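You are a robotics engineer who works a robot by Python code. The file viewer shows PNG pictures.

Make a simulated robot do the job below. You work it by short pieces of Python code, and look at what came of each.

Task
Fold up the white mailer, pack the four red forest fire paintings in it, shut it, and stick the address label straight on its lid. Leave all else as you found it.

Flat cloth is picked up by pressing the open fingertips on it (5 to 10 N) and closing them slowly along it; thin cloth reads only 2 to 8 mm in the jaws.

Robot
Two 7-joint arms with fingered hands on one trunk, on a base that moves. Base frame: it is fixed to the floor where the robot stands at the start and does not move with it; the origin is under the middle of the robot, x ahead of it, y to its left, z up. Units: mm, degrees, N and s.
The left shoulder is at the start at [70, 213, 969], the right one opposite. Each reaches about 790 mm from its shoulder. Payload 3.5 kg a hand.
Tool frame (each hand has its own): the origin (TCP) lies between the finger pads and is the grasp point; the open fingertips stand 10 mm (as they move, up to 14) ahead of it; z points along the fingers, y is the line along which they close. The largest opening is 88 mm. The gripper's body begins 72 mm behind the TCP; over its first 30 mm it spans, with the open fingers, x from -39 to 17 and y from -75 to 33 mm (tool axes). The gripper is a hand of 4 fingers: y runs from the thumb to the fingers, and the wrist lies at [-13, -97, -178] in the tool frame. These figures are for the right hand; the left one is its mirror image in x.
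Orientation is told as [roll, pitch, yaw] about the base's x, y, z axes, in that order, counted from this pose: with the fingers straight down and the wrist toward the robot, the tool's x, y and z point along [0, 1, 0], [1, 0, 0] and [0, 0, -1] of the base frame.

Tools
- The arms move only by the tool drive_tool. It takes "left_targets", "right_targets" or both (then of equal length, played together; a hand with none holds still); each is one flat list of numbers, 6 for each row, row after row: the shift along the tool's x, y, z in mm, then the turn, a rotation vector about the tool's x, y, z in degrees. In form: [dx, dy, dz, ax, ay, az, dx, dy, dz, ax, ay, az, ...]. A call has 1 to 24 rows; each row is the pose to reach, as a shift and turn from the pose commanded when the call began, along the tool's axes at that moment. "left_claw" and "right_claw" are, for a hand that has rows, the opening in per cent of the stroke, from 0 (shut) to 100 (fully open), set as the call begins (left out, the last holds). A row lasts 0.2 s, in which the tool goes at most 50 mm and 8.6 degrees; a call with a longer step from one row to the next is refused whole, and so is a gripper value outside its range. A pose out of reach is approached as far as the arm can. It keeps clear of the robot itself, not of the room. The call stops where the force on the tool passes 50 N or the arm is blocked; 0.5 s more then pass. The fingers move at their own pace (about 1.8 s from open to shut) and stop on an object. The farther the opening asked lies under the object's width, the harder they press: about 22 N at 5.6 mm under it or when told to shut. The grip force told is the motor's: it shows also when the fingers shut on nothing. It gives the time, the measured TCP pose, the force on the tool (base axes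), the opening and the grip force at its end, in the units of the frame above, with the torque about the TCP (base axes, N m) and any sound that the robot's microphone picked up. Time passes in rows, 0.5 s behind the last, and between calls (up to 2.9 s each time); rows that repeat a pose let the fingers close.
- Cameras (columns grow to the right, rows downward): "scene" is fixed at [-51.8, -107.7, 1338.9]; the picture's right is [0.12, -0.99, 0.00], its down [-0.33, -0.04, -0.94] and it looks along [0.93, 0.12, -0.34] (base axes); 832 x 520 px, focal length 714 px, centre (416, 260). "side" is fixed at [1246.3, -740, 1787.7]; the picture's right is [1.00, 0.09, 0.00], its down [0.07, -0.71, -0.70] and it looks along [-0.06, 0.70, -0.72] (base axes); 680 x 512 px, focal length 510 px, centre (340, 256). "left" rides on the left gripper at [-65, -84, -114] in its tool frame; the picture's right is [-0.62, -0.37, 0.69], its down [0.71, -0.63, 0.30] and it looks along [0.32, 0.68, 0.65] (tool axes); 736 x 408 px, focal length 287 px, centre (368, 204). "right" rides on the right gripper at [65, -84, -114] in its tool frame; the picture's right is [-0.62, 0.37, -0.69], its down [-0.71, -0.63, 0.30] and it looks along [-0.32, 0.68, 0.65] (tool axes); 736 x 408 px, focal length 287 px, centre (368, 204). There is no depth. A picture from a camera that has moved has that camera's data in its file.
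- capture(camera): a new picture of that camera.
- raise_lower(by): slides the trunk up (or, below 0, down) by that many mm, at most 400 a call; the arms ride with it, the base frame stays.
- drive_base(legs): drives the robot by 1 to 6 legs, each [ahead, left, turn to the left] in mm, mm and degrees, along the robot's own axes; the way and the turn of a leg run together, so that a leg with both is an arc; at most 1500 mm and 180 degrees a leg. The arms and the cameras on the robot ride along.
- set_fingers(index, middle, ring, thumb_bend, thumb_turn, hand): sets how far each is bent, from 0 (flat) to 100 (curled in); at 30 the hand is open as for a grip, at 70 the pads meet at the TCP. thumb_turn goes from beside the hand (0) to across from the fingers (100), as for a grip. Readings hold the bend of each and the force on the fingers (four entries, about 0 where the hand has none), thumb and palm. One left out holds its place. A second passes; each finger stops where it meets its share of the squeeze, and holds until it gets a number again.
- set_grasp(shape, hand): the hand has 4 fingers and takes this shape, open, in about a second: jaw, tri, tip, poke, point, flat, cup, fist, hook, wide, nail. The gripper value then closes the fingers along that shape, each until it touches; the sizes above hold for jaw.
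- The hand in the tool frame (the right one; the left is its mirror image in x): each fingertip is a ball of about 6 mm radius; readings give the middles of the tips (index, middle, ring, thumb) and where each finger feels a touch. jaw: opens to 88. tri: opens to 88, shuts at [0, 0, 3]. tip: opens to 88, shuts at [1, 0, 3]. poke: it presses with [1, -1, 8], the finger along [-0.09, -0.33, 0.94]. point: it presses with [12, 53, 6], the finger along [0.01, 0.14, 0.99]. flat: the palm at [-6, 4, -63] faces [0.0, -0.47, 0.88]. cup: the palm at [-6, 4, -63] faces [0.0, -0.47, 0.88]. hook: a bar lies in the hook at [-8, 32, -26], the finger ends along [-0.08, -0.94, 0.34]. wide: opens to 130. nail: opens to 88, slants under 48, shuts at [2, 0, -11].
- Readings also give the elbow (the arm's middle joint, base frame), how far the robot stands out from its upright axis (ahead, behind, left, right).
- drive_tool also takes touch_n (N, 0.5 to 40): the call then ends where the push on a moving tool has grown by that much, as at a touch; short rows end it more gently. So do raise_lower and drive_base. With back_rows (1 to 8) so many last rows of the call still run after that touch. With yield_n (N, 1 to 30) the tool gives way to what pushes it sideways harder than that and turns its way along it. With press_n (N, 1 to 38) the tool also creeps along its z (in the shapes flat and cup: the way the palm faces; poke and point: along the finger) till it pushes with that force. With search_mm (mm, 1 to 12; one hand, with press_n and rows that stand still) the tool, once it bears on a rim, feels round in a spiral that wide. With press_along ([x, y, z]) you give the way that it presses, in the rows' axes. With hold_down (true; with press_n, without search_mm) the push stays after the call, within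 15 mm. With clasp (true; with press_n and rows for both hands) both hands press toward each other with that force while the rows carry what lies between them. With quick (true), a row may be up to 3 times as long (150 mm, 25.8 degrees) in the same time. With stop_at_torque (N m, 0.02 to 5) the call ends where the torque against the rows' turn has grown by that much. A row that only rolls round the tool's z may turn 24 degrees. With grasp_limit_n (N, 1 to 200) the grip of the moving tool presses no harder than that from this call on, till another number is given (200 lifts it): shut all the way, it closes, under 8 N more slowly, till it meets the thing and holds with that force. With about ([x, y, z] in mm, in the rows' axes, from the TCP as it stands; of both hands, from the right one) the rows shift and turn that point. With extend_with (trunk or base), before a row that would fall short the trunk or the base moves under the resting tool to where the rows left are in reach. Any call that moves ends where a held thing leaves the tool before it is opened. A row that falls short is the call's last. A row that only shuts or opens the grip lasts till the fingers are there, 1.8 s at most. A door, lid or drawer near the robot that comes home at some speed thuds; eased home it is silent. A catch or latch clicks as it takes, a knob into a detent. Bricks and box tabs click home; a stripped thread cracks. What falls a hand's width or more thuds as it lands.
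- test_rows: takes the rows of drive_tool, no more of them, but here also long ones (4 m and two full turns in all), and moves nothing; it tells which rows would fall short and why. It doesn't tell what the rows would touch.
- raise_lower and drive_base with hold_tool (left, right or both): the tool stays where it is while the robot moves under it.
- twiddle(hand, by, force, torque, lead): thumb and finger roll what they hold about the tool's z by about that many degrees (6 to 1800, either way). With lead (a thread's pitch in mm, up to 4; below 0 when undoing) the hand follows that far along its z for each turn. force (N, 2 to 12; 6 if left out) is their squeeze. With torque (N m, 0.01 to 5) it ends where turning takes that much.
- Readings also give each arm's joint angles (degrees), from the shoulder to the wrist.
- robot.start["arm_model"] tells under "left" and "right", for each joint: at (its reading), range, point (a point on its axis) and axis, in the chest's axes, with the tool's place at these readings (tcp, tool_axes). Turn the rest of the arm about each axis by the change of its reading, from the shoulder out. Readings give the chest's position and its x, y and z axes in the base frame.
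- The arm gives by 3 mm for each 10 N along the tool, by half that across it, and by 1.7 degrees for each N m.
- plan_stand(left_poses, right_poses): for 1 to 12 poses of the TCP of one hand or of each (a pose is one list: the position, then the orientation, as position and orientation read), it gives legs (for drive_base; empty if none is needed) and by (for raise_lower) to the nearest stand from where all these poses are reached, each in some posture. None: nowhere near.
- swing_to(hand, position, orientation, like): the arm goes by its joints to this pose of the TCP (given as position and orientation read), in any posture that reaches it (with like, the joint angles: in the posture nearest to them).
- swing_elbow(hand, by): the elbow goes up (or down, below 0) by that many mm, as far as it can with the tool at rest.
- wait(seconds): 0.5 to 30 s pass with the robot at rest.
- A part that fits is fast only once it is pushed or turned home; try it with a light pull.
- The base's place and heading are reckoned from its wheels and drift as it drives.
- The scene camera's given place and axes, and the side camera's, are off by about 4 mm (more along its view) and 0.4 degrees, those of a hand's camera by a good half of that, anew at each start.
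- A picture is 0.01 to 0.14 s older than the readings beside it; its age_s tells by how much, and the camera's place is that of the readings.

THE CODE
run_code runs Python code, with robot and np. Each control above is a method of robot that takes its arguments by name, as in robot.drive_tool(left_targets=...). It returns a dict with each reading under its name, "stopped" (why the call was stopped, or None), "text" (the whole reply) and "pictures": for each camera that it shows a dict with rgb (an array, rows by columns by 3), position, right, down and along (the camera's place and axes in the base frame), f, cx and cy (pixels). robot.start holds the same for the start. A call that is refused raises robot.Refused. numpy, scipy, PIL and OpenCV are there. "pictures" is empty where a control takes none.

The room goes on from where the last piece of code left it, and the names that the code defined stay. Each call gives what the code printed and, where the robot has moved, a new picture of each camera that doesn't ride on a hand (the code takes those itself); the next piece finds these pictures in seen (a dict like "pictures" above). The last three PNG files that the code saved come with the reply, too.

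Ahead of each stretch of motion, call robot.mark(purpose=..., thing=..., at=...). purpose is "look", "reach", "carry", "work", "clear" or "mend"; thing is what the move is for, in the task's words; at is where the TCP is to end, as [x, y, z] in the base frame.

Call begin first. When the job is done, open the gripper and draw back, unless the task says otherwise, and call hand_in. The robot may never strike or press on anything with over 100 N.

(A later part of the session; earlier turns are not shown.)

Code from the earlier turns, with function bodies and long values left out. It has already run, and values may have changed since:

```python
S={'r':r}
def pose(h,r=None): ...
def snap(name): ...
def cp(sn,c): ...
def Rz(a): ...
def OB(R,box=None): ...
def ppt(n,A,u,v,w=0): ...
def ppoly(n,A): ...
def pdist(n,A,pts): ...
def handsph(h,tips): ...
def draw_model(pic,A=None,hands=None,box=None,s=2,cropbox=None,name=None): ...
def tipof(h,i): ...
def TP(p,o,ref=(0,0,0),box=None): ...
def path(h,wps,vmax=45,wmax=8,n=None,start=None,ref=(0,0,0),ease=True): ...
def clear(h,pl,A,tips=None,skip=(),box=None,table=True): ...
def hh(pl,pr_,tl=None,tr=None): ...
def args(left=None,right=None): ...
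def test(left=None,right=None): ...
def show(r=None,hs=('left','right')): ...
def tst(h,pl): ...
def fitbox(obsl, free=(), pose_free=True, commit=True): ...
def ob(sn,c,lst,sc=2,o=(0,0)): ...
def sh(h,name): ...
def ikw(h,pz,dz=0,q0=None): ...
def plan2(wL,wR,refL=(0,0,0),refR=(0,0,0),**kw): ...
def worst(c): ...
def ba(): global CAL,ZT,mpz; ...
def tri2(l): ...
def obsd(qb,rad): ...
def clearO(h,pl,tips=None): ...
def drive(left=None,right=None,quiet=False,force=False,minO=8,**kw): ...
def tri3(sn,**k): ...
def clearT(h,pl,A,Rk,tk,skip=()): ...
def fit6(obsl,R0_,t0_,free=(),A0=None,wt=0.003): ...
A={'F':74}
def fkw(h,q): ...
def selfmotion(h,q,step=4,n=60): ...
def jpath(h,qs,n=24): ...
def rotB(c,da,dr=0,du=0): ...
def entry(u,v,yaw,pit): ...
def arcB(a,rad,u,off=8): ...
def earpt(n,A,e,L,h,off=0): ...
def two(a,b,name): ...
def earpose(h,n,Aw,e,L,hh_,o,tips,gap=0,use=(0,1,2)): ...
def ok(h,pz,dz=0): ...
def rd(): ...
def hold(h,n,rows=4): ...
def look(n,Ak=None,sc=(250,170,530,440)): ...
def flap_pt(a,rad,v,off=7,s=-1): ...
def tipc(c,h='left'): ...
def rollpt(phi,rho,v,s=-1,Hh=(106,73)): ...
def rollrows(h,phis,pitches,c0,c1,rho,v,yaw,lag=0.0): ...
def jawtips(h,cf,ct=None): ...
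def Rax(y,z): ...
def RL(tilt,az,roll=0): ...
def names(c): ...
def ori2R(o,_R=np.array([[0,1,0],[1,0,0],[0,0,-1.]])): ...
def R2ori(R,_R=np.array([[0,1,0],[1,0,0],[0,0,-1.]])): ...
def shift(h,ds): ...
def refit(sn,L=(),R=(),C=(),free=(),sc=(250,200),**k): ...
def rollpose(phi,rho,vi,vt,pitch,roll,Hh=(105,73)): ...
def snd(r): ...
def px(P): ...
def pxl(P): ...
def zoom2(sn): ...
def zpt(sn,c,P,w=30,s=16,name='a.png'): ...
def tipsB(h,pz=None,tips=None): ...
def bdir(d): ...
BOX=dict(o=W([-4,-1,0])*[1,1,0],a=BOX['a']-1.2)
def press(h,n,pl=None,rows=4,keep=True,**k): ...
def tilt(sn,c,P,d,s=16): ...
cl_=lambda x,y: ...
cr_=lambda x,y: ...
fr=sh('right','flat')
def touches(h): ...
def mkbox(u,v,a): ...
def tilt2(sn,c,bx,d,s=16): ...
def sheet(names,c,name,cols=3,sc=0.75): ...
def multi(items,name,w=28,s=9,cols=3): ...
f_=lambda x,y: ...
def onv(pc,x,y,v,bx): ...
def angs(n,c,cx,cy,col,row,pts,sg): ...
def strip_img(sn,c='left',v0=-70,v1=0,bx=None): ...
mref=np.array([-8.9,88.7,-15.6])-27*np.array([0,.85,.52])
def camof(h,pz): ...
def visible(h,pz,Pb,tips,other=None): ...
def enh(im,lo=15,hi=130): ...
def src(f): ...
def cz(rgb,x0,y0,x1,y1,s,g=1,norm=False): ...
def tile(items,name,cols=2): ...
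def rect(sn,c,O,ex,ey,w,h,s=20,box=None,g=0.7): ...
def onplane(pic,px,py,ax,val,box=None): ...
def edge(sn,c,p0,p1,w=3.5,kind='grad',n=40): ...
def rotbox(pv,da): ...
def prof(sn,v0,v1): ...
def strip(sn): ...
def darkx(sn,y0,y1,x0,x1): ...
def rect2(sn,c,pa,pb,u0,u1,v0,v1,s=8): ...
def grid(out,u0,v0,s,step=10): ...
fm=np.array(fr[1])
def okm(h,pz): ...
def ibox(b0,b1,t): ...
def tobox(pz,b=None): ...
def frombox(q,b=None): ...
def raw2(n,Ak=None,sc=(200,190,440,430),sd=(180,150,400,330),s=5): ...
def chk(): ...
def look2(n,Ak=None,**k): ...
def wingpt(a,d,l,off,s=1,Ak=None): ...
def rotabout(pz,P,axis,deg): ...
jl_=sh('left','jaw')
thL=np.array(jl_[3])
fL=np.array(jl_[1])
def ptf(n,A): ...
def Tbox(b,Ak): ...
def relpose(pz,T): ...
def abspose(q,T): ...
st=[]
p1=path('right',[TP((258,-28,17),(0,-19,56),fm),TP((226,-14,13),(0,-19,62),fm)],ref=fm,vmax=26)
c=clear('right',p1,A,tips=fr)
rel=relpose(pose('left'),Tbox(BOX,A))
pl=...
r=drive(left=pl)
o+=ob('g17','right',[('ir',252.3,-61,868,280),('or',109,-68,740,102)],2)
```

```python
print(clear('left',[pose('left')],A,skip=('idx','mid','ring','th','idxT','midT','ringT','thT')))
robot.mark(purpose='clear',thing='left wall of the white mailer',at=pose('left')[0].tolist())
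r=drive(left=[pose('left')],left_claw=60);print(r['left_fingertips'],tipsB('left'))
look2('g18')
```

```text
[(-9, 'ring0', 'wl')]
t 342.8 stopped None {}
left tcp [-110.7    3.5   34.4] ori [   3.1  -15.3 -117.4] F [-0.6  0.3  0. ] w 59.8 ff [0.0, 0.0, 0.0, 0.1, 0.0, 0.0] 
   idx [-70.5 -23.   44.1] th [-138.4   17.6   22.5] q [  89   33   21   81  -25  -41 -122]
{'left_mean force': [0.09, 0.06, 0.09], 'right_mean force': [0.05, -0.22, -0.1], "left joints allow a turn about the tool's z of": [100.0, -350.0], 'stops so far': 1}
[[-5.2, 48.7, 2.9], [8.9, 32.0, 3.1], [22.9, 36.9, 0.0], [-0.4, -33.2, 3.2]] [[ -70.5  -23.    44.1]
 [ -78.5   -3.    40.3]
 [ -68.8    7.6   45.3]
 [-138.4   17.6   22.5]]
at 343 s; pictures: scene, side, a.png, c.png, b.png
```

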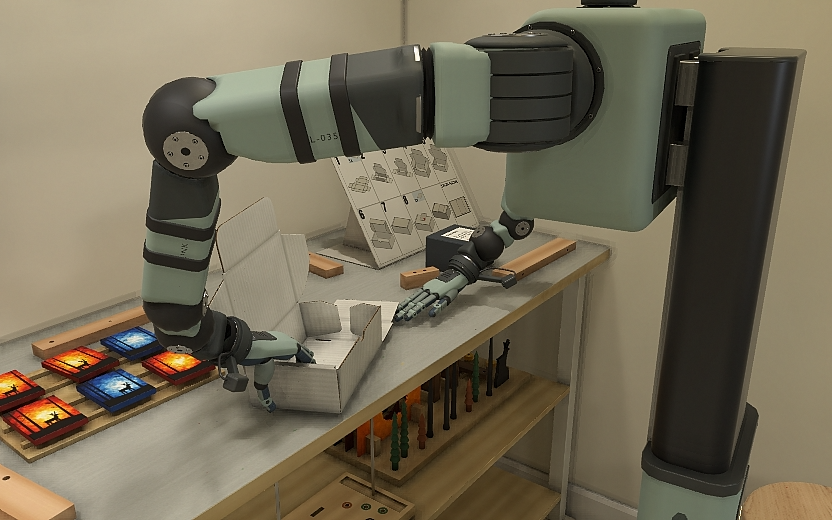

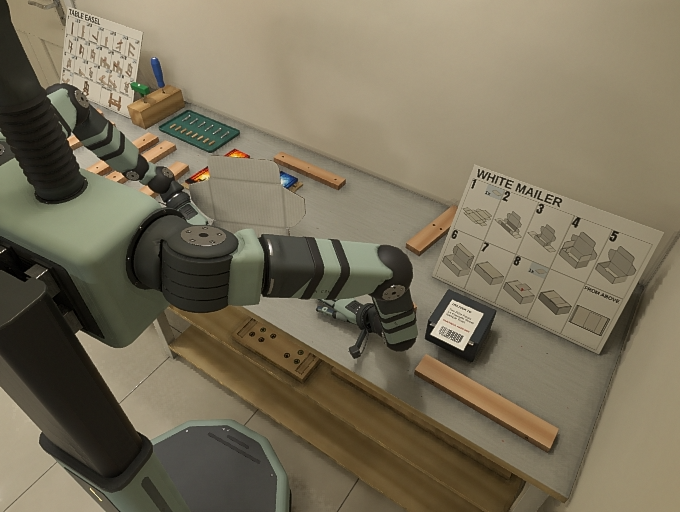

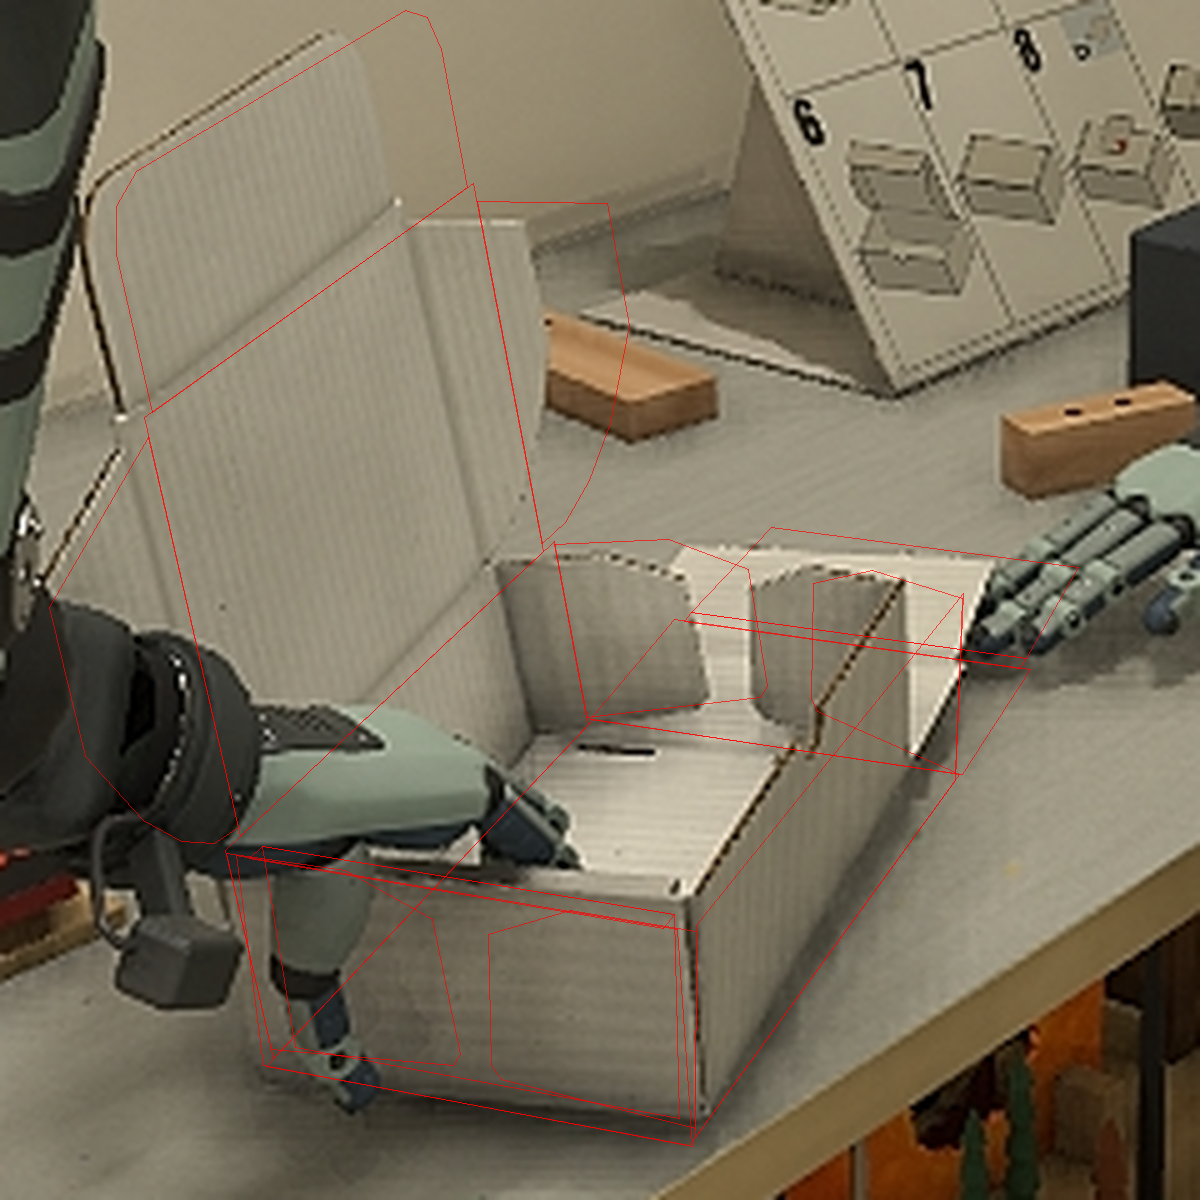

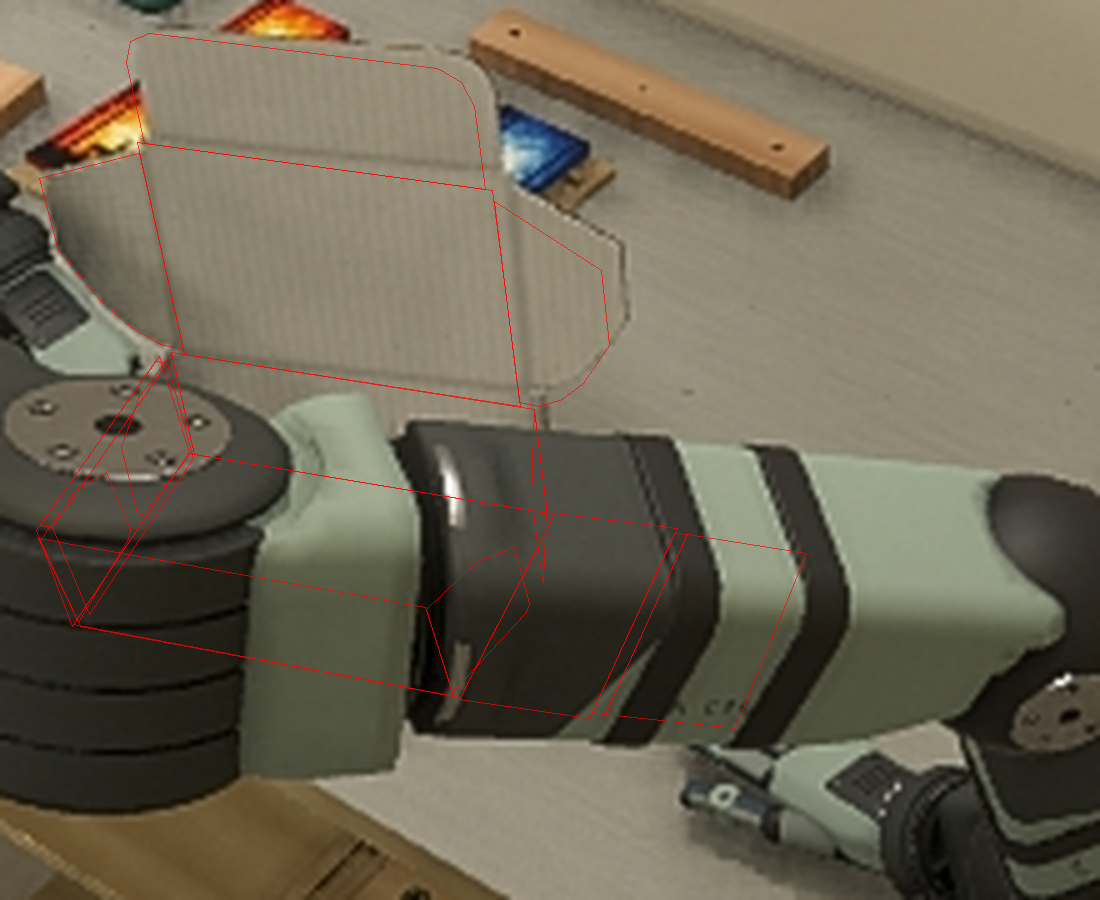

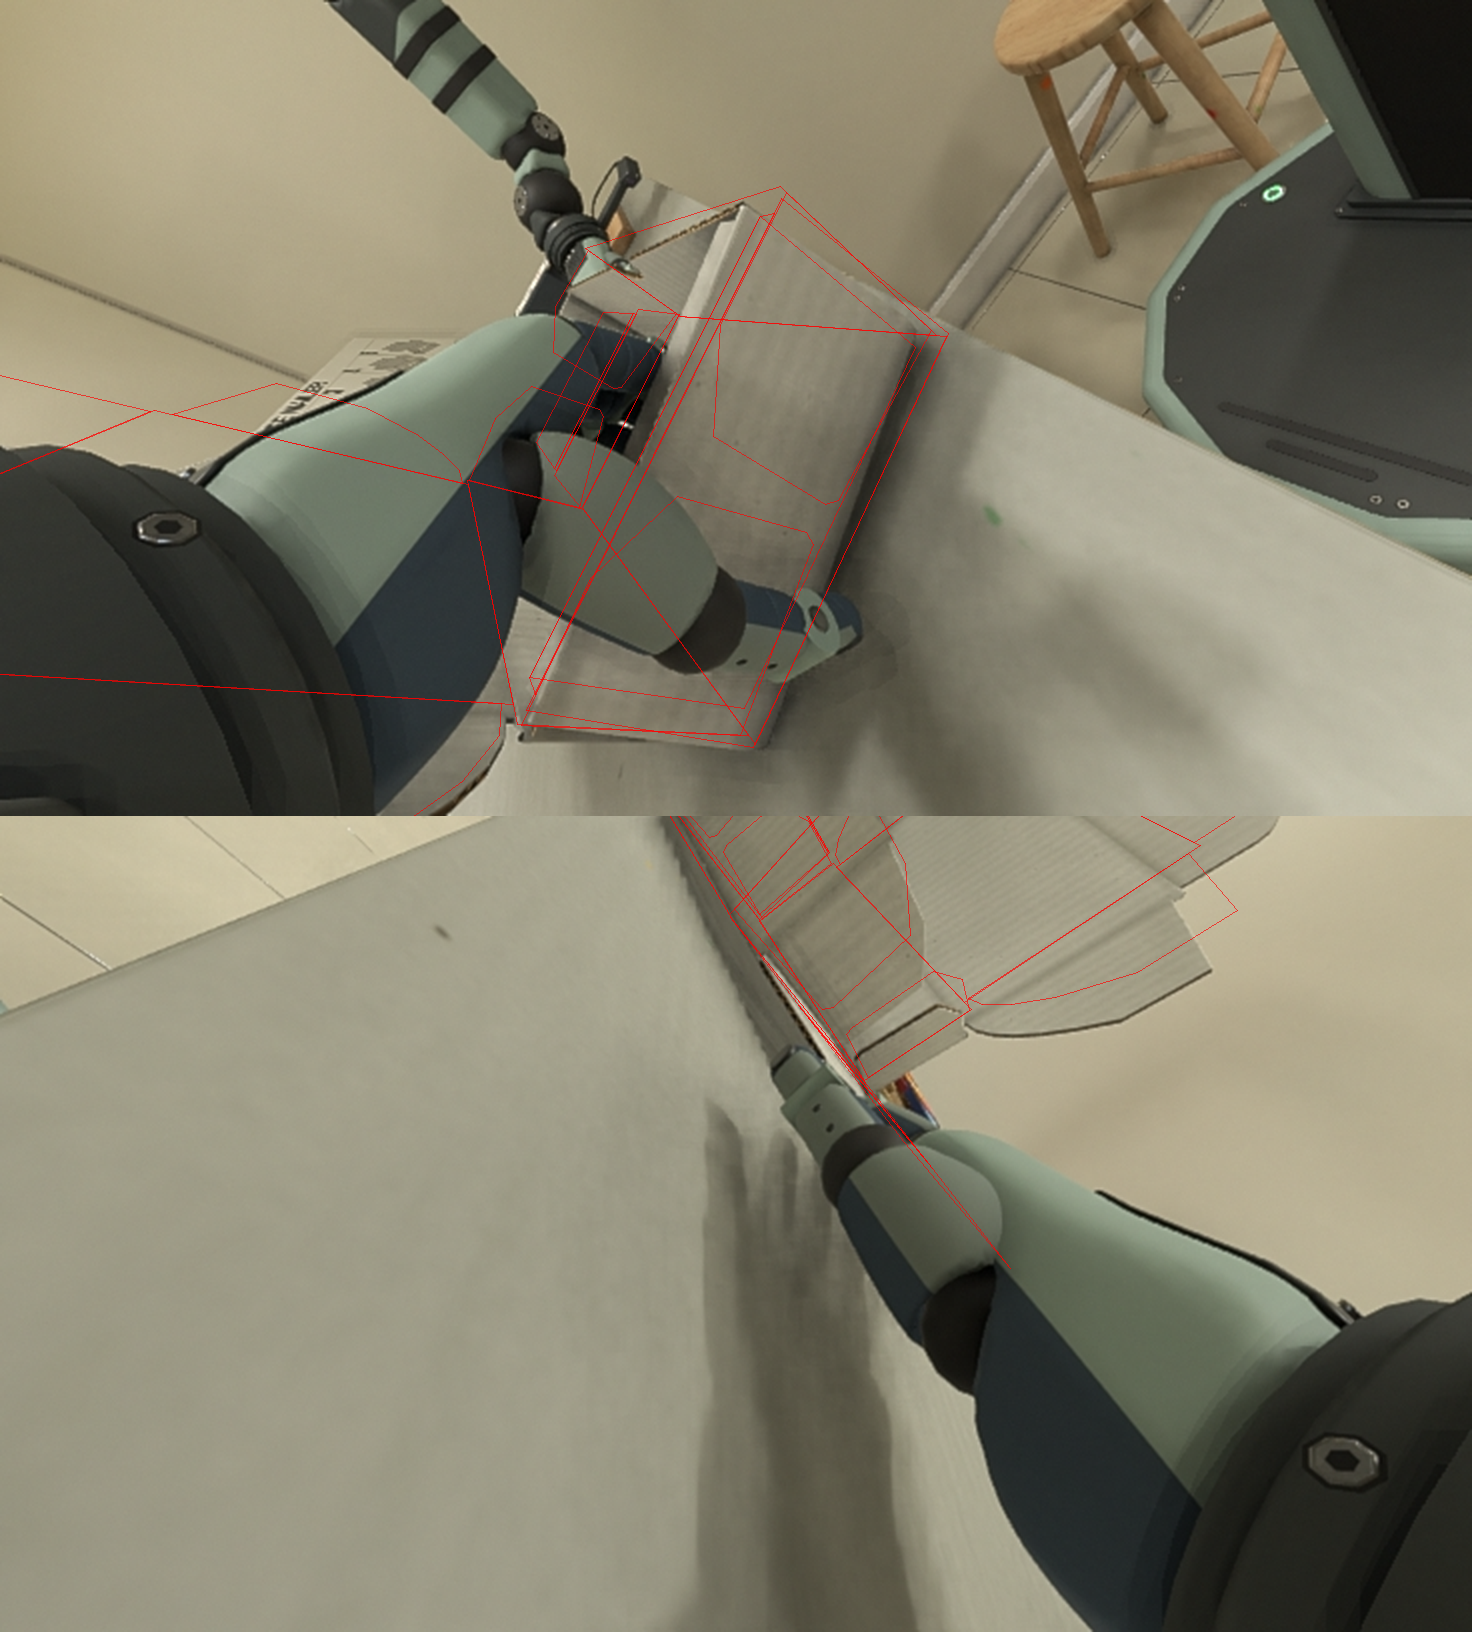

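```python
o=ob('g18','scene',[('ol',-109,68,262,1072),('ol',-109,-68,706,1112),('ir',252.3,-61,994,561),('ir',252.3,61,684,547),('lid',-97,266,120,418),('lid',97,266,400,203),('wr',158,238,526,224),('F',-105,-137,690,900),('F',105,-137,904,580),('B',105,136,495,563),('eBr',168,74,709,696),('eBr',168,118,688,578),('eFr',168,-118,752,586),('or',109,-68,915,760)],5,(200,190))
o+=ob('g18','side',[('lid',-97,266,150,137),('lid',97,266,508,168),('wr',158,238,622,243)],5,(180,150))
o+=ob('g18','right',[('wr',158,238,1211,155),('or',109,-68,763,142)],2)
o+=ob('g18','left',[('ol',-109,-68,916,333),('ol',-109,68,762,746),('ol',-178.7,-68,744,205)],2)
fitbox(o,free=('tilt','roll','z','F','B','lid','wr','eFr','eBr','or'));print(ppoly('base',A).round(1),ppoly('ir',A).round(1),tipsB('right'))
show()
look2('g18',sc=(340,270,460,350),s=10)
```

```text
box in BOX0 [-181.1    8.9    0. ] 19.41 {'tilt': np.float64(2.0), 'roll': np.float64(-2.4), 'z': np.float64(3.3), 'F': np.float64(87.4), 'B': np.float64(83.8), 'lid': np.float64(-0.4), 'wr': np.float64(12.9), 'eFr': np.float64(69.9), 'eBr': np.float64(73.8), 'or': np.float64(3.4)} res [-0.1  0.5  0.3  0.5  0.8  0.2  0.6 -0.3 -0.3  1.   0.1 -0.4 -0.3 -0.6  0.7 -2.1 -0.6 -0.7 -0.  -0.9  0.3 -0.1 -0.4  0.1  0.1  0.2 -0.1 -0.2 -1.1
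  0.   0.7  0.7  0.2  0.5  1.3 -0.1 -1.3  1.9  0.3 -3.9  0.3  2.7 -0.3  0.3]
[[-109.1  -66.9    7.2]
 [ 108.7  -66.9   14.8]
 [ 108.9   67.     9.1]
 [-108.9   67.     1.5]] [[185.  -63.7  21.9]
 [251.4 -60.5  28.1]
 [251.6  61.4  22.9]
 [185.2  64.2  16.5]] [[ 211.9  -84.7   15.3]
 [ 217.7  -65.4    9.4]
 [ 234.3  -54.3   14.7]
 [ 228.  -127.    23.1]]
t 342.8 stopped None {}
left tcp [-112.8    4.6   34.4] ori [   3.1  -15.3 -122.8] F [-0.6  0.3  0. ] w 59.8 ff [0.0, 0.0, 0.0, 0.1, 0.0, 0.0] 
   idx [-75.3 -25.5  44.1] th [-139.1   21.3   22.5] q [  89   33   21   81  -25  -41 -122]
right tcp [ 273.6 -119.5  -30.7] ori [  0.2 -19.1  52.6] F [ 0.2  0.  -1. ] w 0.0 ff [0.0, 0.0, 0.2, 0.0, 0.0, 0.0] 
   idx [211.9 -84.7  15.3] th [ 228.  -127.    23.1] q [  70   43   19   69  -50  -25 -100]
{'left_mean force': [0.09, 0.06, 0.09], 'right_mean force': [0.05, -0.22, -0.1], "left joints allow a turn about the tool's z of": [100.0, -350.0], 'stops so far': 1}
at 345 s; pictures: a.png, b.png
```

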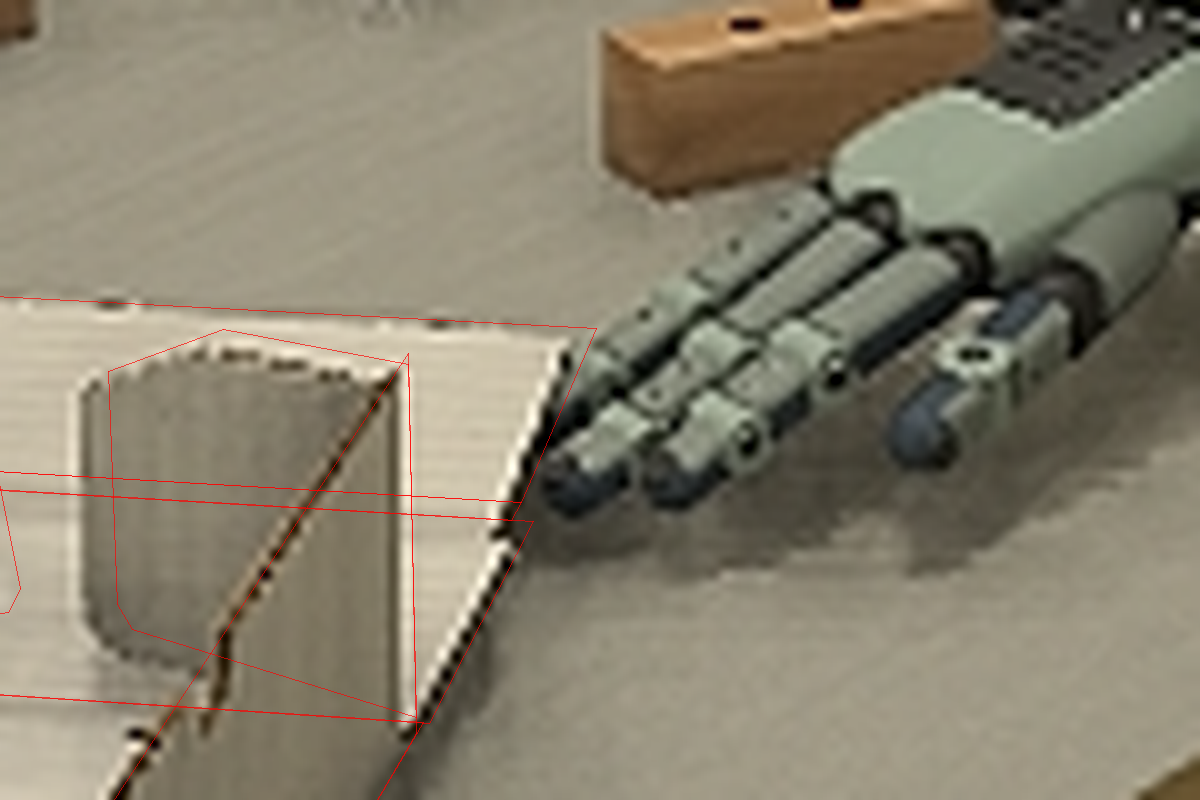

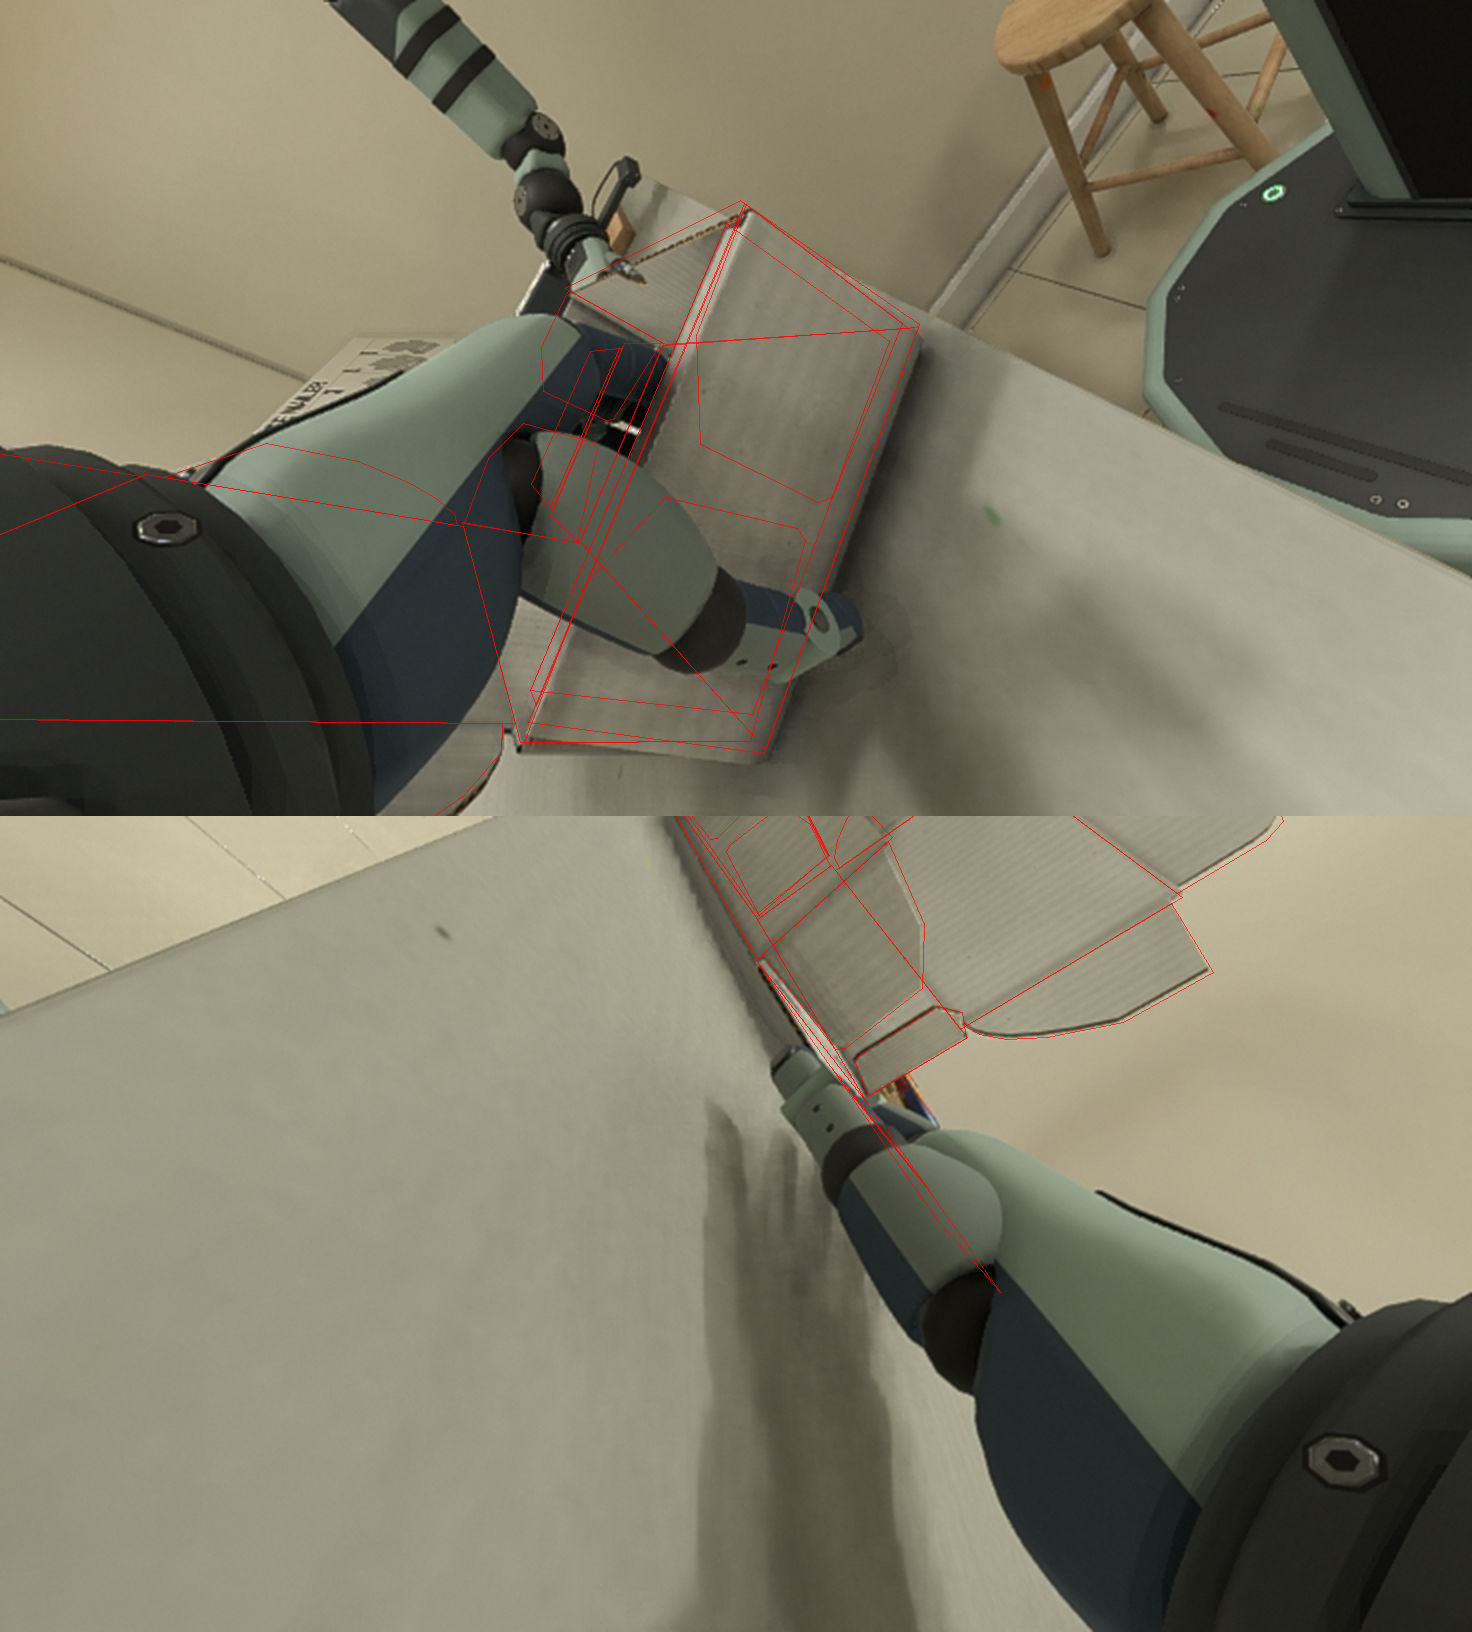

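```python
look2('g19',sc=(340,270,460,350),s=10);raw2('g19',A)
draw_model(cp('g19','scene'),None,s=10,cropbox=(340,270,460,350),name='c.png')
```

```text
at 347 s; pictures: b.png, a.png, c.png
```

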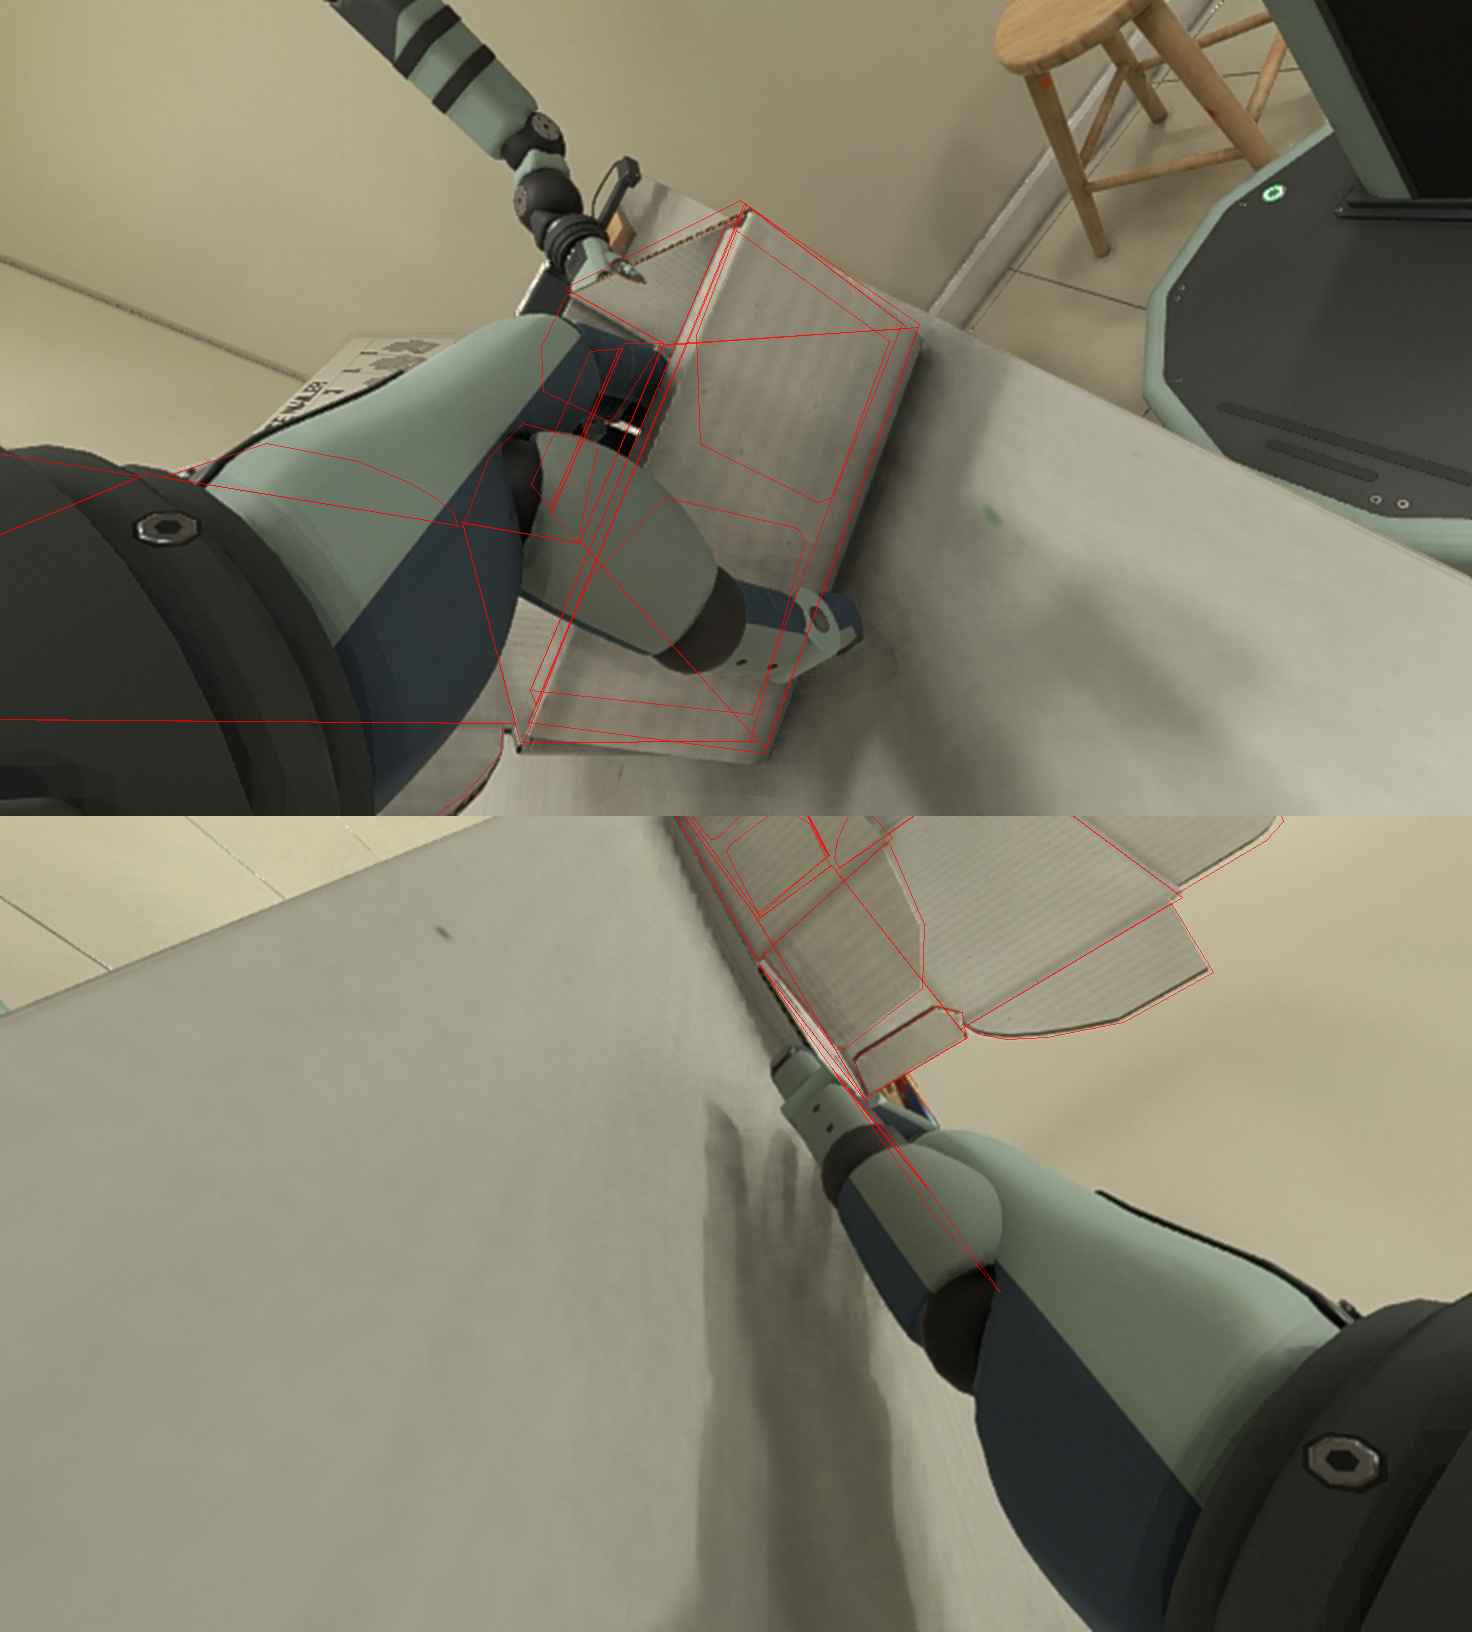

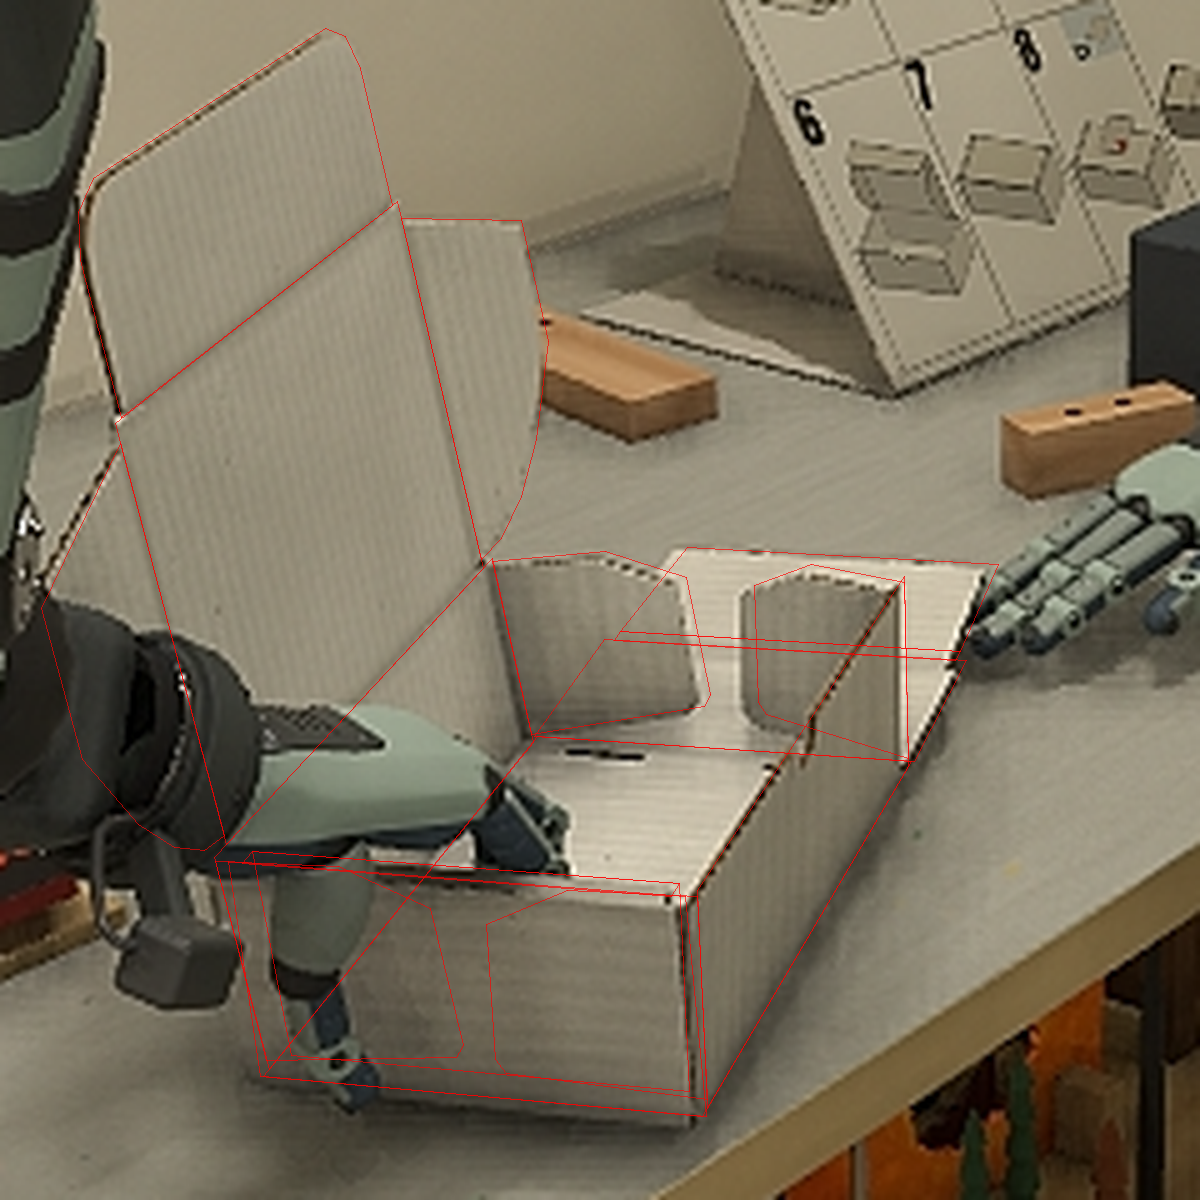

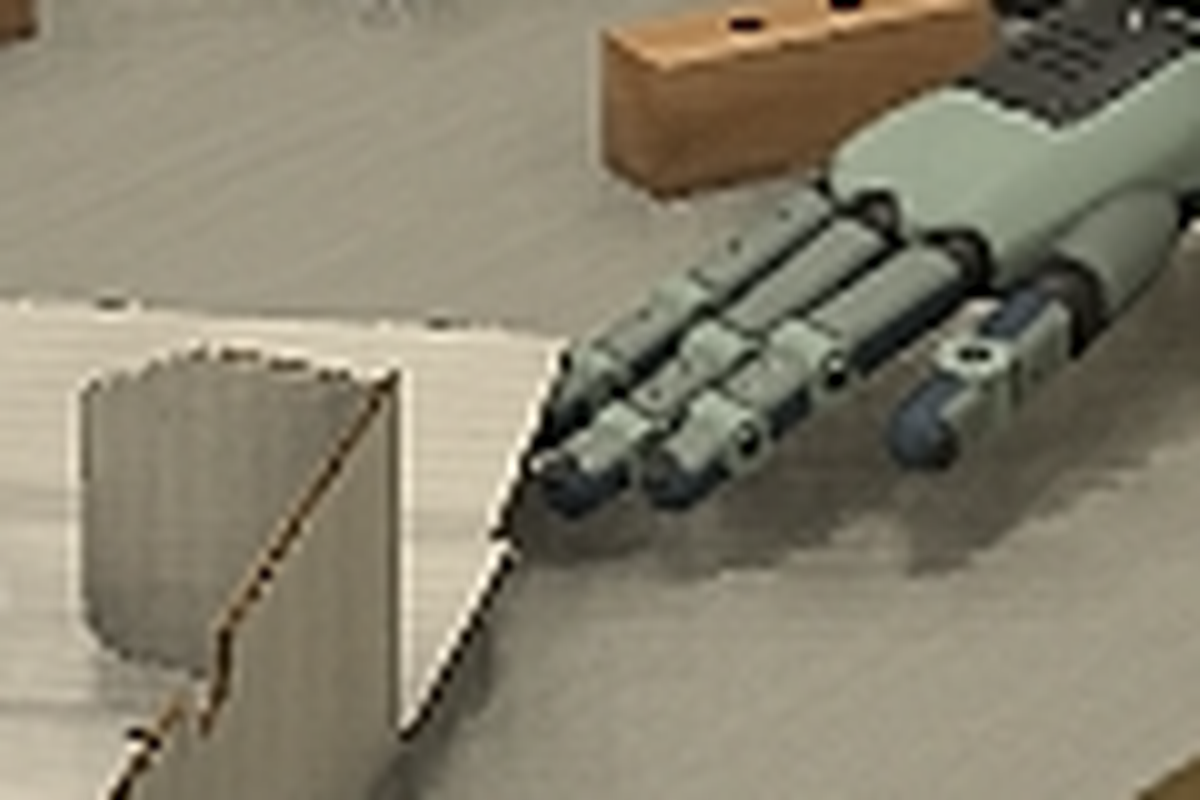

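```python
o=ob('g19','scene',[('ol',-109,68,262,1082),('ol',-109,-68,697,1122),('ir',252.3,-61,981,570),('ir',252.3,61,684,548),('lid',-97,266,118,421),('lid',97,266,396,203),('F',-105,-137,681,908),('F',105,-137,898,585),('B',105,136,490,565),('eBr',168,74,700,700),('eBr',168,118,680,582),('eFr',168,-118,742,594),('or',109,-68,905,768)],5,(200,190))
o+=ob('g19','right',[('wr',158,238,1209,155),('or',109,-68,761,146)],2)
o+=ob('g19','left',[('ol',-109,-68,921,338),('ol',-109,68,765,762),('ol',-178.7,-68,750,212)],2)
fitbox(o,free=('tilt','roll','z','F','B','lid','wr','eFr','eBr','or'));print(ppoly('base',A).round(1),ppoly('ir',A).round(1),tipsB('right'))
Az=dict(A,tilt=0,roll=0,z=0)
T={'under':('right',TP((205,-15,11),(0,-26,50),fm)),'f45':('right',TP((192,-15,72),(0,-22,70),fm)),'f90':('right',TP((116,-20,110),(0,-17,88),fm)),'press':('right',TP((102,-28,78),(0,-16,90),mref)),
 'hook':('left',TP((50,-8.8,6),(0,-16,-90),thL)),'hold':('left',TP((15,20,8),(0,0,-90),fL)),'push':('left',TP((94,32,24),(0,-7,-90),fL))}
for k,(h,pz) in T.items(): print('  ',k,okm(h,pz),clearO(h,[pz],tips=fr if h=='right' else jl_)[0],clear(h,[pz],Az,tips=fr if h=='right' else jl_))
```

```text
box in BOX0 [-183.5   10.3    0. ] 19.38 {'tilt': np.float64(2.1), 'roll': np.float64(-2.0), 'z': np.float64(1.9), 'F': np.float64(87.6), 'B': np.float64(83.8), 'lid': np.float64(0.0), 'wr': np.float64(11.3), 'eFr': np.float64(71.9), 'eBr': np.float64(74.1), 'or': np.float64(3.0)} res [-2.  -0.6  0.2  0.1  2.2 -0.3 -0.7  0.3 -0.5  1.3  0.6  0.   0.8 -1.9 -0.7 -0.5 -0.3 -0.8  0.6 -0.  -0.   0.1 -0.  -0.1  0.4 -0.7  0.5  0.  -0.8
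  1.1  0.7 -2.3  0.   0.6  0.   0.4]
[[-109.1  -66.9    5.3]
 [ 108.7  -66.9   13.4]
 [ 108.9   67.     8.7]
 [-109.    67.     0.6]] [[185.  -63.8  20.2]
 [251.5 -60.7  26. ]
 [251.6  61.3  21.8]
 [185.2  64.1  15.7]] [[ 213.7  -86.7   15.3]
 [ 219.5  -67.4    9.4]
 [ 236.2  -56.3   14.7]
 [ 229.9 -129.    23.1]]
   under ([55, 39, 42, 54, -46, -33, -98], 0, 38) (44, 'ring0', 'disp') [(-2, 'th', 'table')]
   f45 ([72, 36, 31, 54, -44, -50, -97], 0, 40) (52, 'ring0', 'block') [(60, 'midT', 'ir')]
   f90 ([87, 24, 19, 63, -41, -52, -98], 0, 43) (133, 'ring0', 'block') [(38, 'midT', 'eFr')]
   press ([82, 18, 18, 61, -41, -47, -99], 0, 41) (130, 'ring0', 'block') [(7, 'idx', 'eFr')]
   hook ([79, 14, 38, 81, -18, 0, -94], 0, 37) (136, 'ring0', 'rack') [(-2, 'thT', 'base')]
   hold ([91, 22, 26, 92, -11, -1, -93], 0, 45) (109, 'ring', 'rack') [(0, 'midT', 'base')]
   push ([86, 17, 34, 82, -11, -4, -91], 0, 40) (113, 'ring0', 'rack') [(3, 'ring0', 'lid')]
at 347 s; pictures: none, as the robot has not moved
```

```python
tl_=S['r']['left_fingertips']
p0=tobox(pose('left'))[0]
wp=[TP((-110,0,28),(1,-8,-110)),TP((-108,-3,17),(0,1,-101)),TP((-108,-3,12.5),(0,1.5,-100))]
pl=path('left',wp,vmax=14,wmax=6)+[TP((-108,-3,9.5),(0,1.5,-100))]
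for pz in pl: print(tipsB('left',pz,tl_).round(1).tolist(),clear('left',[pz],A,tips=tl_))
print(tst('left',pl))
```

```text
[[-71.7, -26.4, 42.0], [-78.8, -6.0, 38.5], [-68.6, 4.1, 43.2], [-138.3, 17.5, 22.5]] [(-3, 'ring0', 'wl')]
[[-68.7, -23.9, 37.3], [-77.7, -4.2, 34.3], [-68.1, 6.6, 38.7], [-139.6, 14.2, 21.7]] [(3, 'ring0', 'wl')]
[[-66.0, -21.4, 31.7], [-76.8, -2.5, 29.4], [-67.9, 9.1, 33.4], [-140.6, 10.7, 20.2]] [(8, 'idx', 'il')]
[[-63.5, -20.0, 24.7], [-75.6, -1.8, 23.4], [-67.3, 10.3, 26.9], [-140.7, 7.0, 18.8]] [(9, 'palm', 'il')]
[[-61.5, -18.0, 15.6], [-74.9, -0.8, 15.4], [-67.2, 11.9, 18.5], [-140.6, 3.5, 15.5]] [(3, 'idxT', 'base')]
[[-61.0, -16.6, 8.3], [-75.0, 0.2, 8.6], [-67.7, 13.1, 11.5], [-140.8, 2.4, 10.2]] [(-4, 'idxT', 'base')]
[[-61.0, -16.6, 5.3], [-75.0, 0.2, 5.6], [-67.7, 13.1, 8.5], [-140.8, 2.4, 7.2]] [(-7, 'idxT', 'base')]
every row is in reach
at 349 s; pictures: scene, side
```

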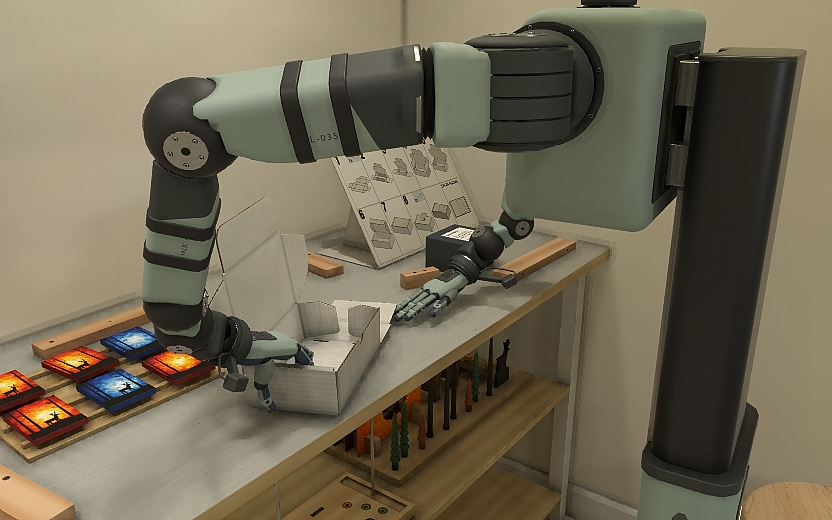

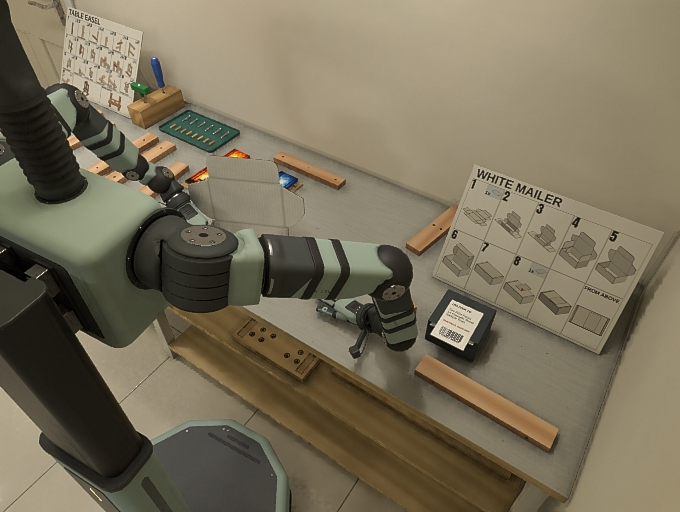

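```python
wp=[TP((-111,0,28),(1,-8,-110)),TP((-110,-3,18),(0,1,-101)),TP((-110,-3,13),(0,1.5,-100))]
pl=path('left',wp,vmax=14,wmax=6)+[TP((-110,-3,10.3),(0,1.5,-100))]
robot.mark(purpose='mend',thing='white mailer, held by its floor while the right hand gets under the flap',at=pl[-1][0].tolist())
r=drive(left=pl);show(hs=('right',))
Az=dict(A,tilt=0,roll=0,z=0);Az['or']=9
snap('g20');raw2('g20',Az);draw_model(cp('g20','scene'),None,s=10,cropbox=(340,270,460,350),name='c.png')
```

```text
t 351.2 stopped None {}
left tcp [-105.9   -5.3   12. ] ori [   0.     0.6 -100.2] F [ 0.1 -1.8 10.5] w 54.1 ff [4.4, 7.0, 0.0, 0.1, 0.1, 0.0] 
   idx [-71.2 -16.4   8.4] th [-138.7    0.2    9.1] q [  94   30   20   96  -13  -10 -108]
{'left_touch': [[-7.4, 39.3, 8.9], [7.6, 30.1, 8.8], None, None], 'right_touch': [None, None, [-28.6, 81.6, -21.9], None], "left joints allow a turn about the tool's z of": [120.0, -90.0], 'stops so far': 1}
t 351.2 stopped None {}
right tcp [ 276.4 -122.   -31.4] ori [  0.2 -19.1  52.7] F [ 0.3 -0.2 -0.5] w 0.0 ff [0.0, 0.0, 0.5, 0.0, 0.0, 0.1] 
   idx [214.6 -87.3  14.6] th [ 230.8 -129.6   22.4] q [  70   42   19   69  -50  -25 -100]
{'left_touch': [[-7.4, 39.3, 8.9], [7.6, 30.1, 8.8], None, None], 'right_touch': [None, None, [-28.6, 81.6, -21.9], None], "left joints allow a turn about the tool's z of": [120.0, -90.0], 'stops so far': 1}
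at 351 s; pictures: scene, side, a.png, c.png
```

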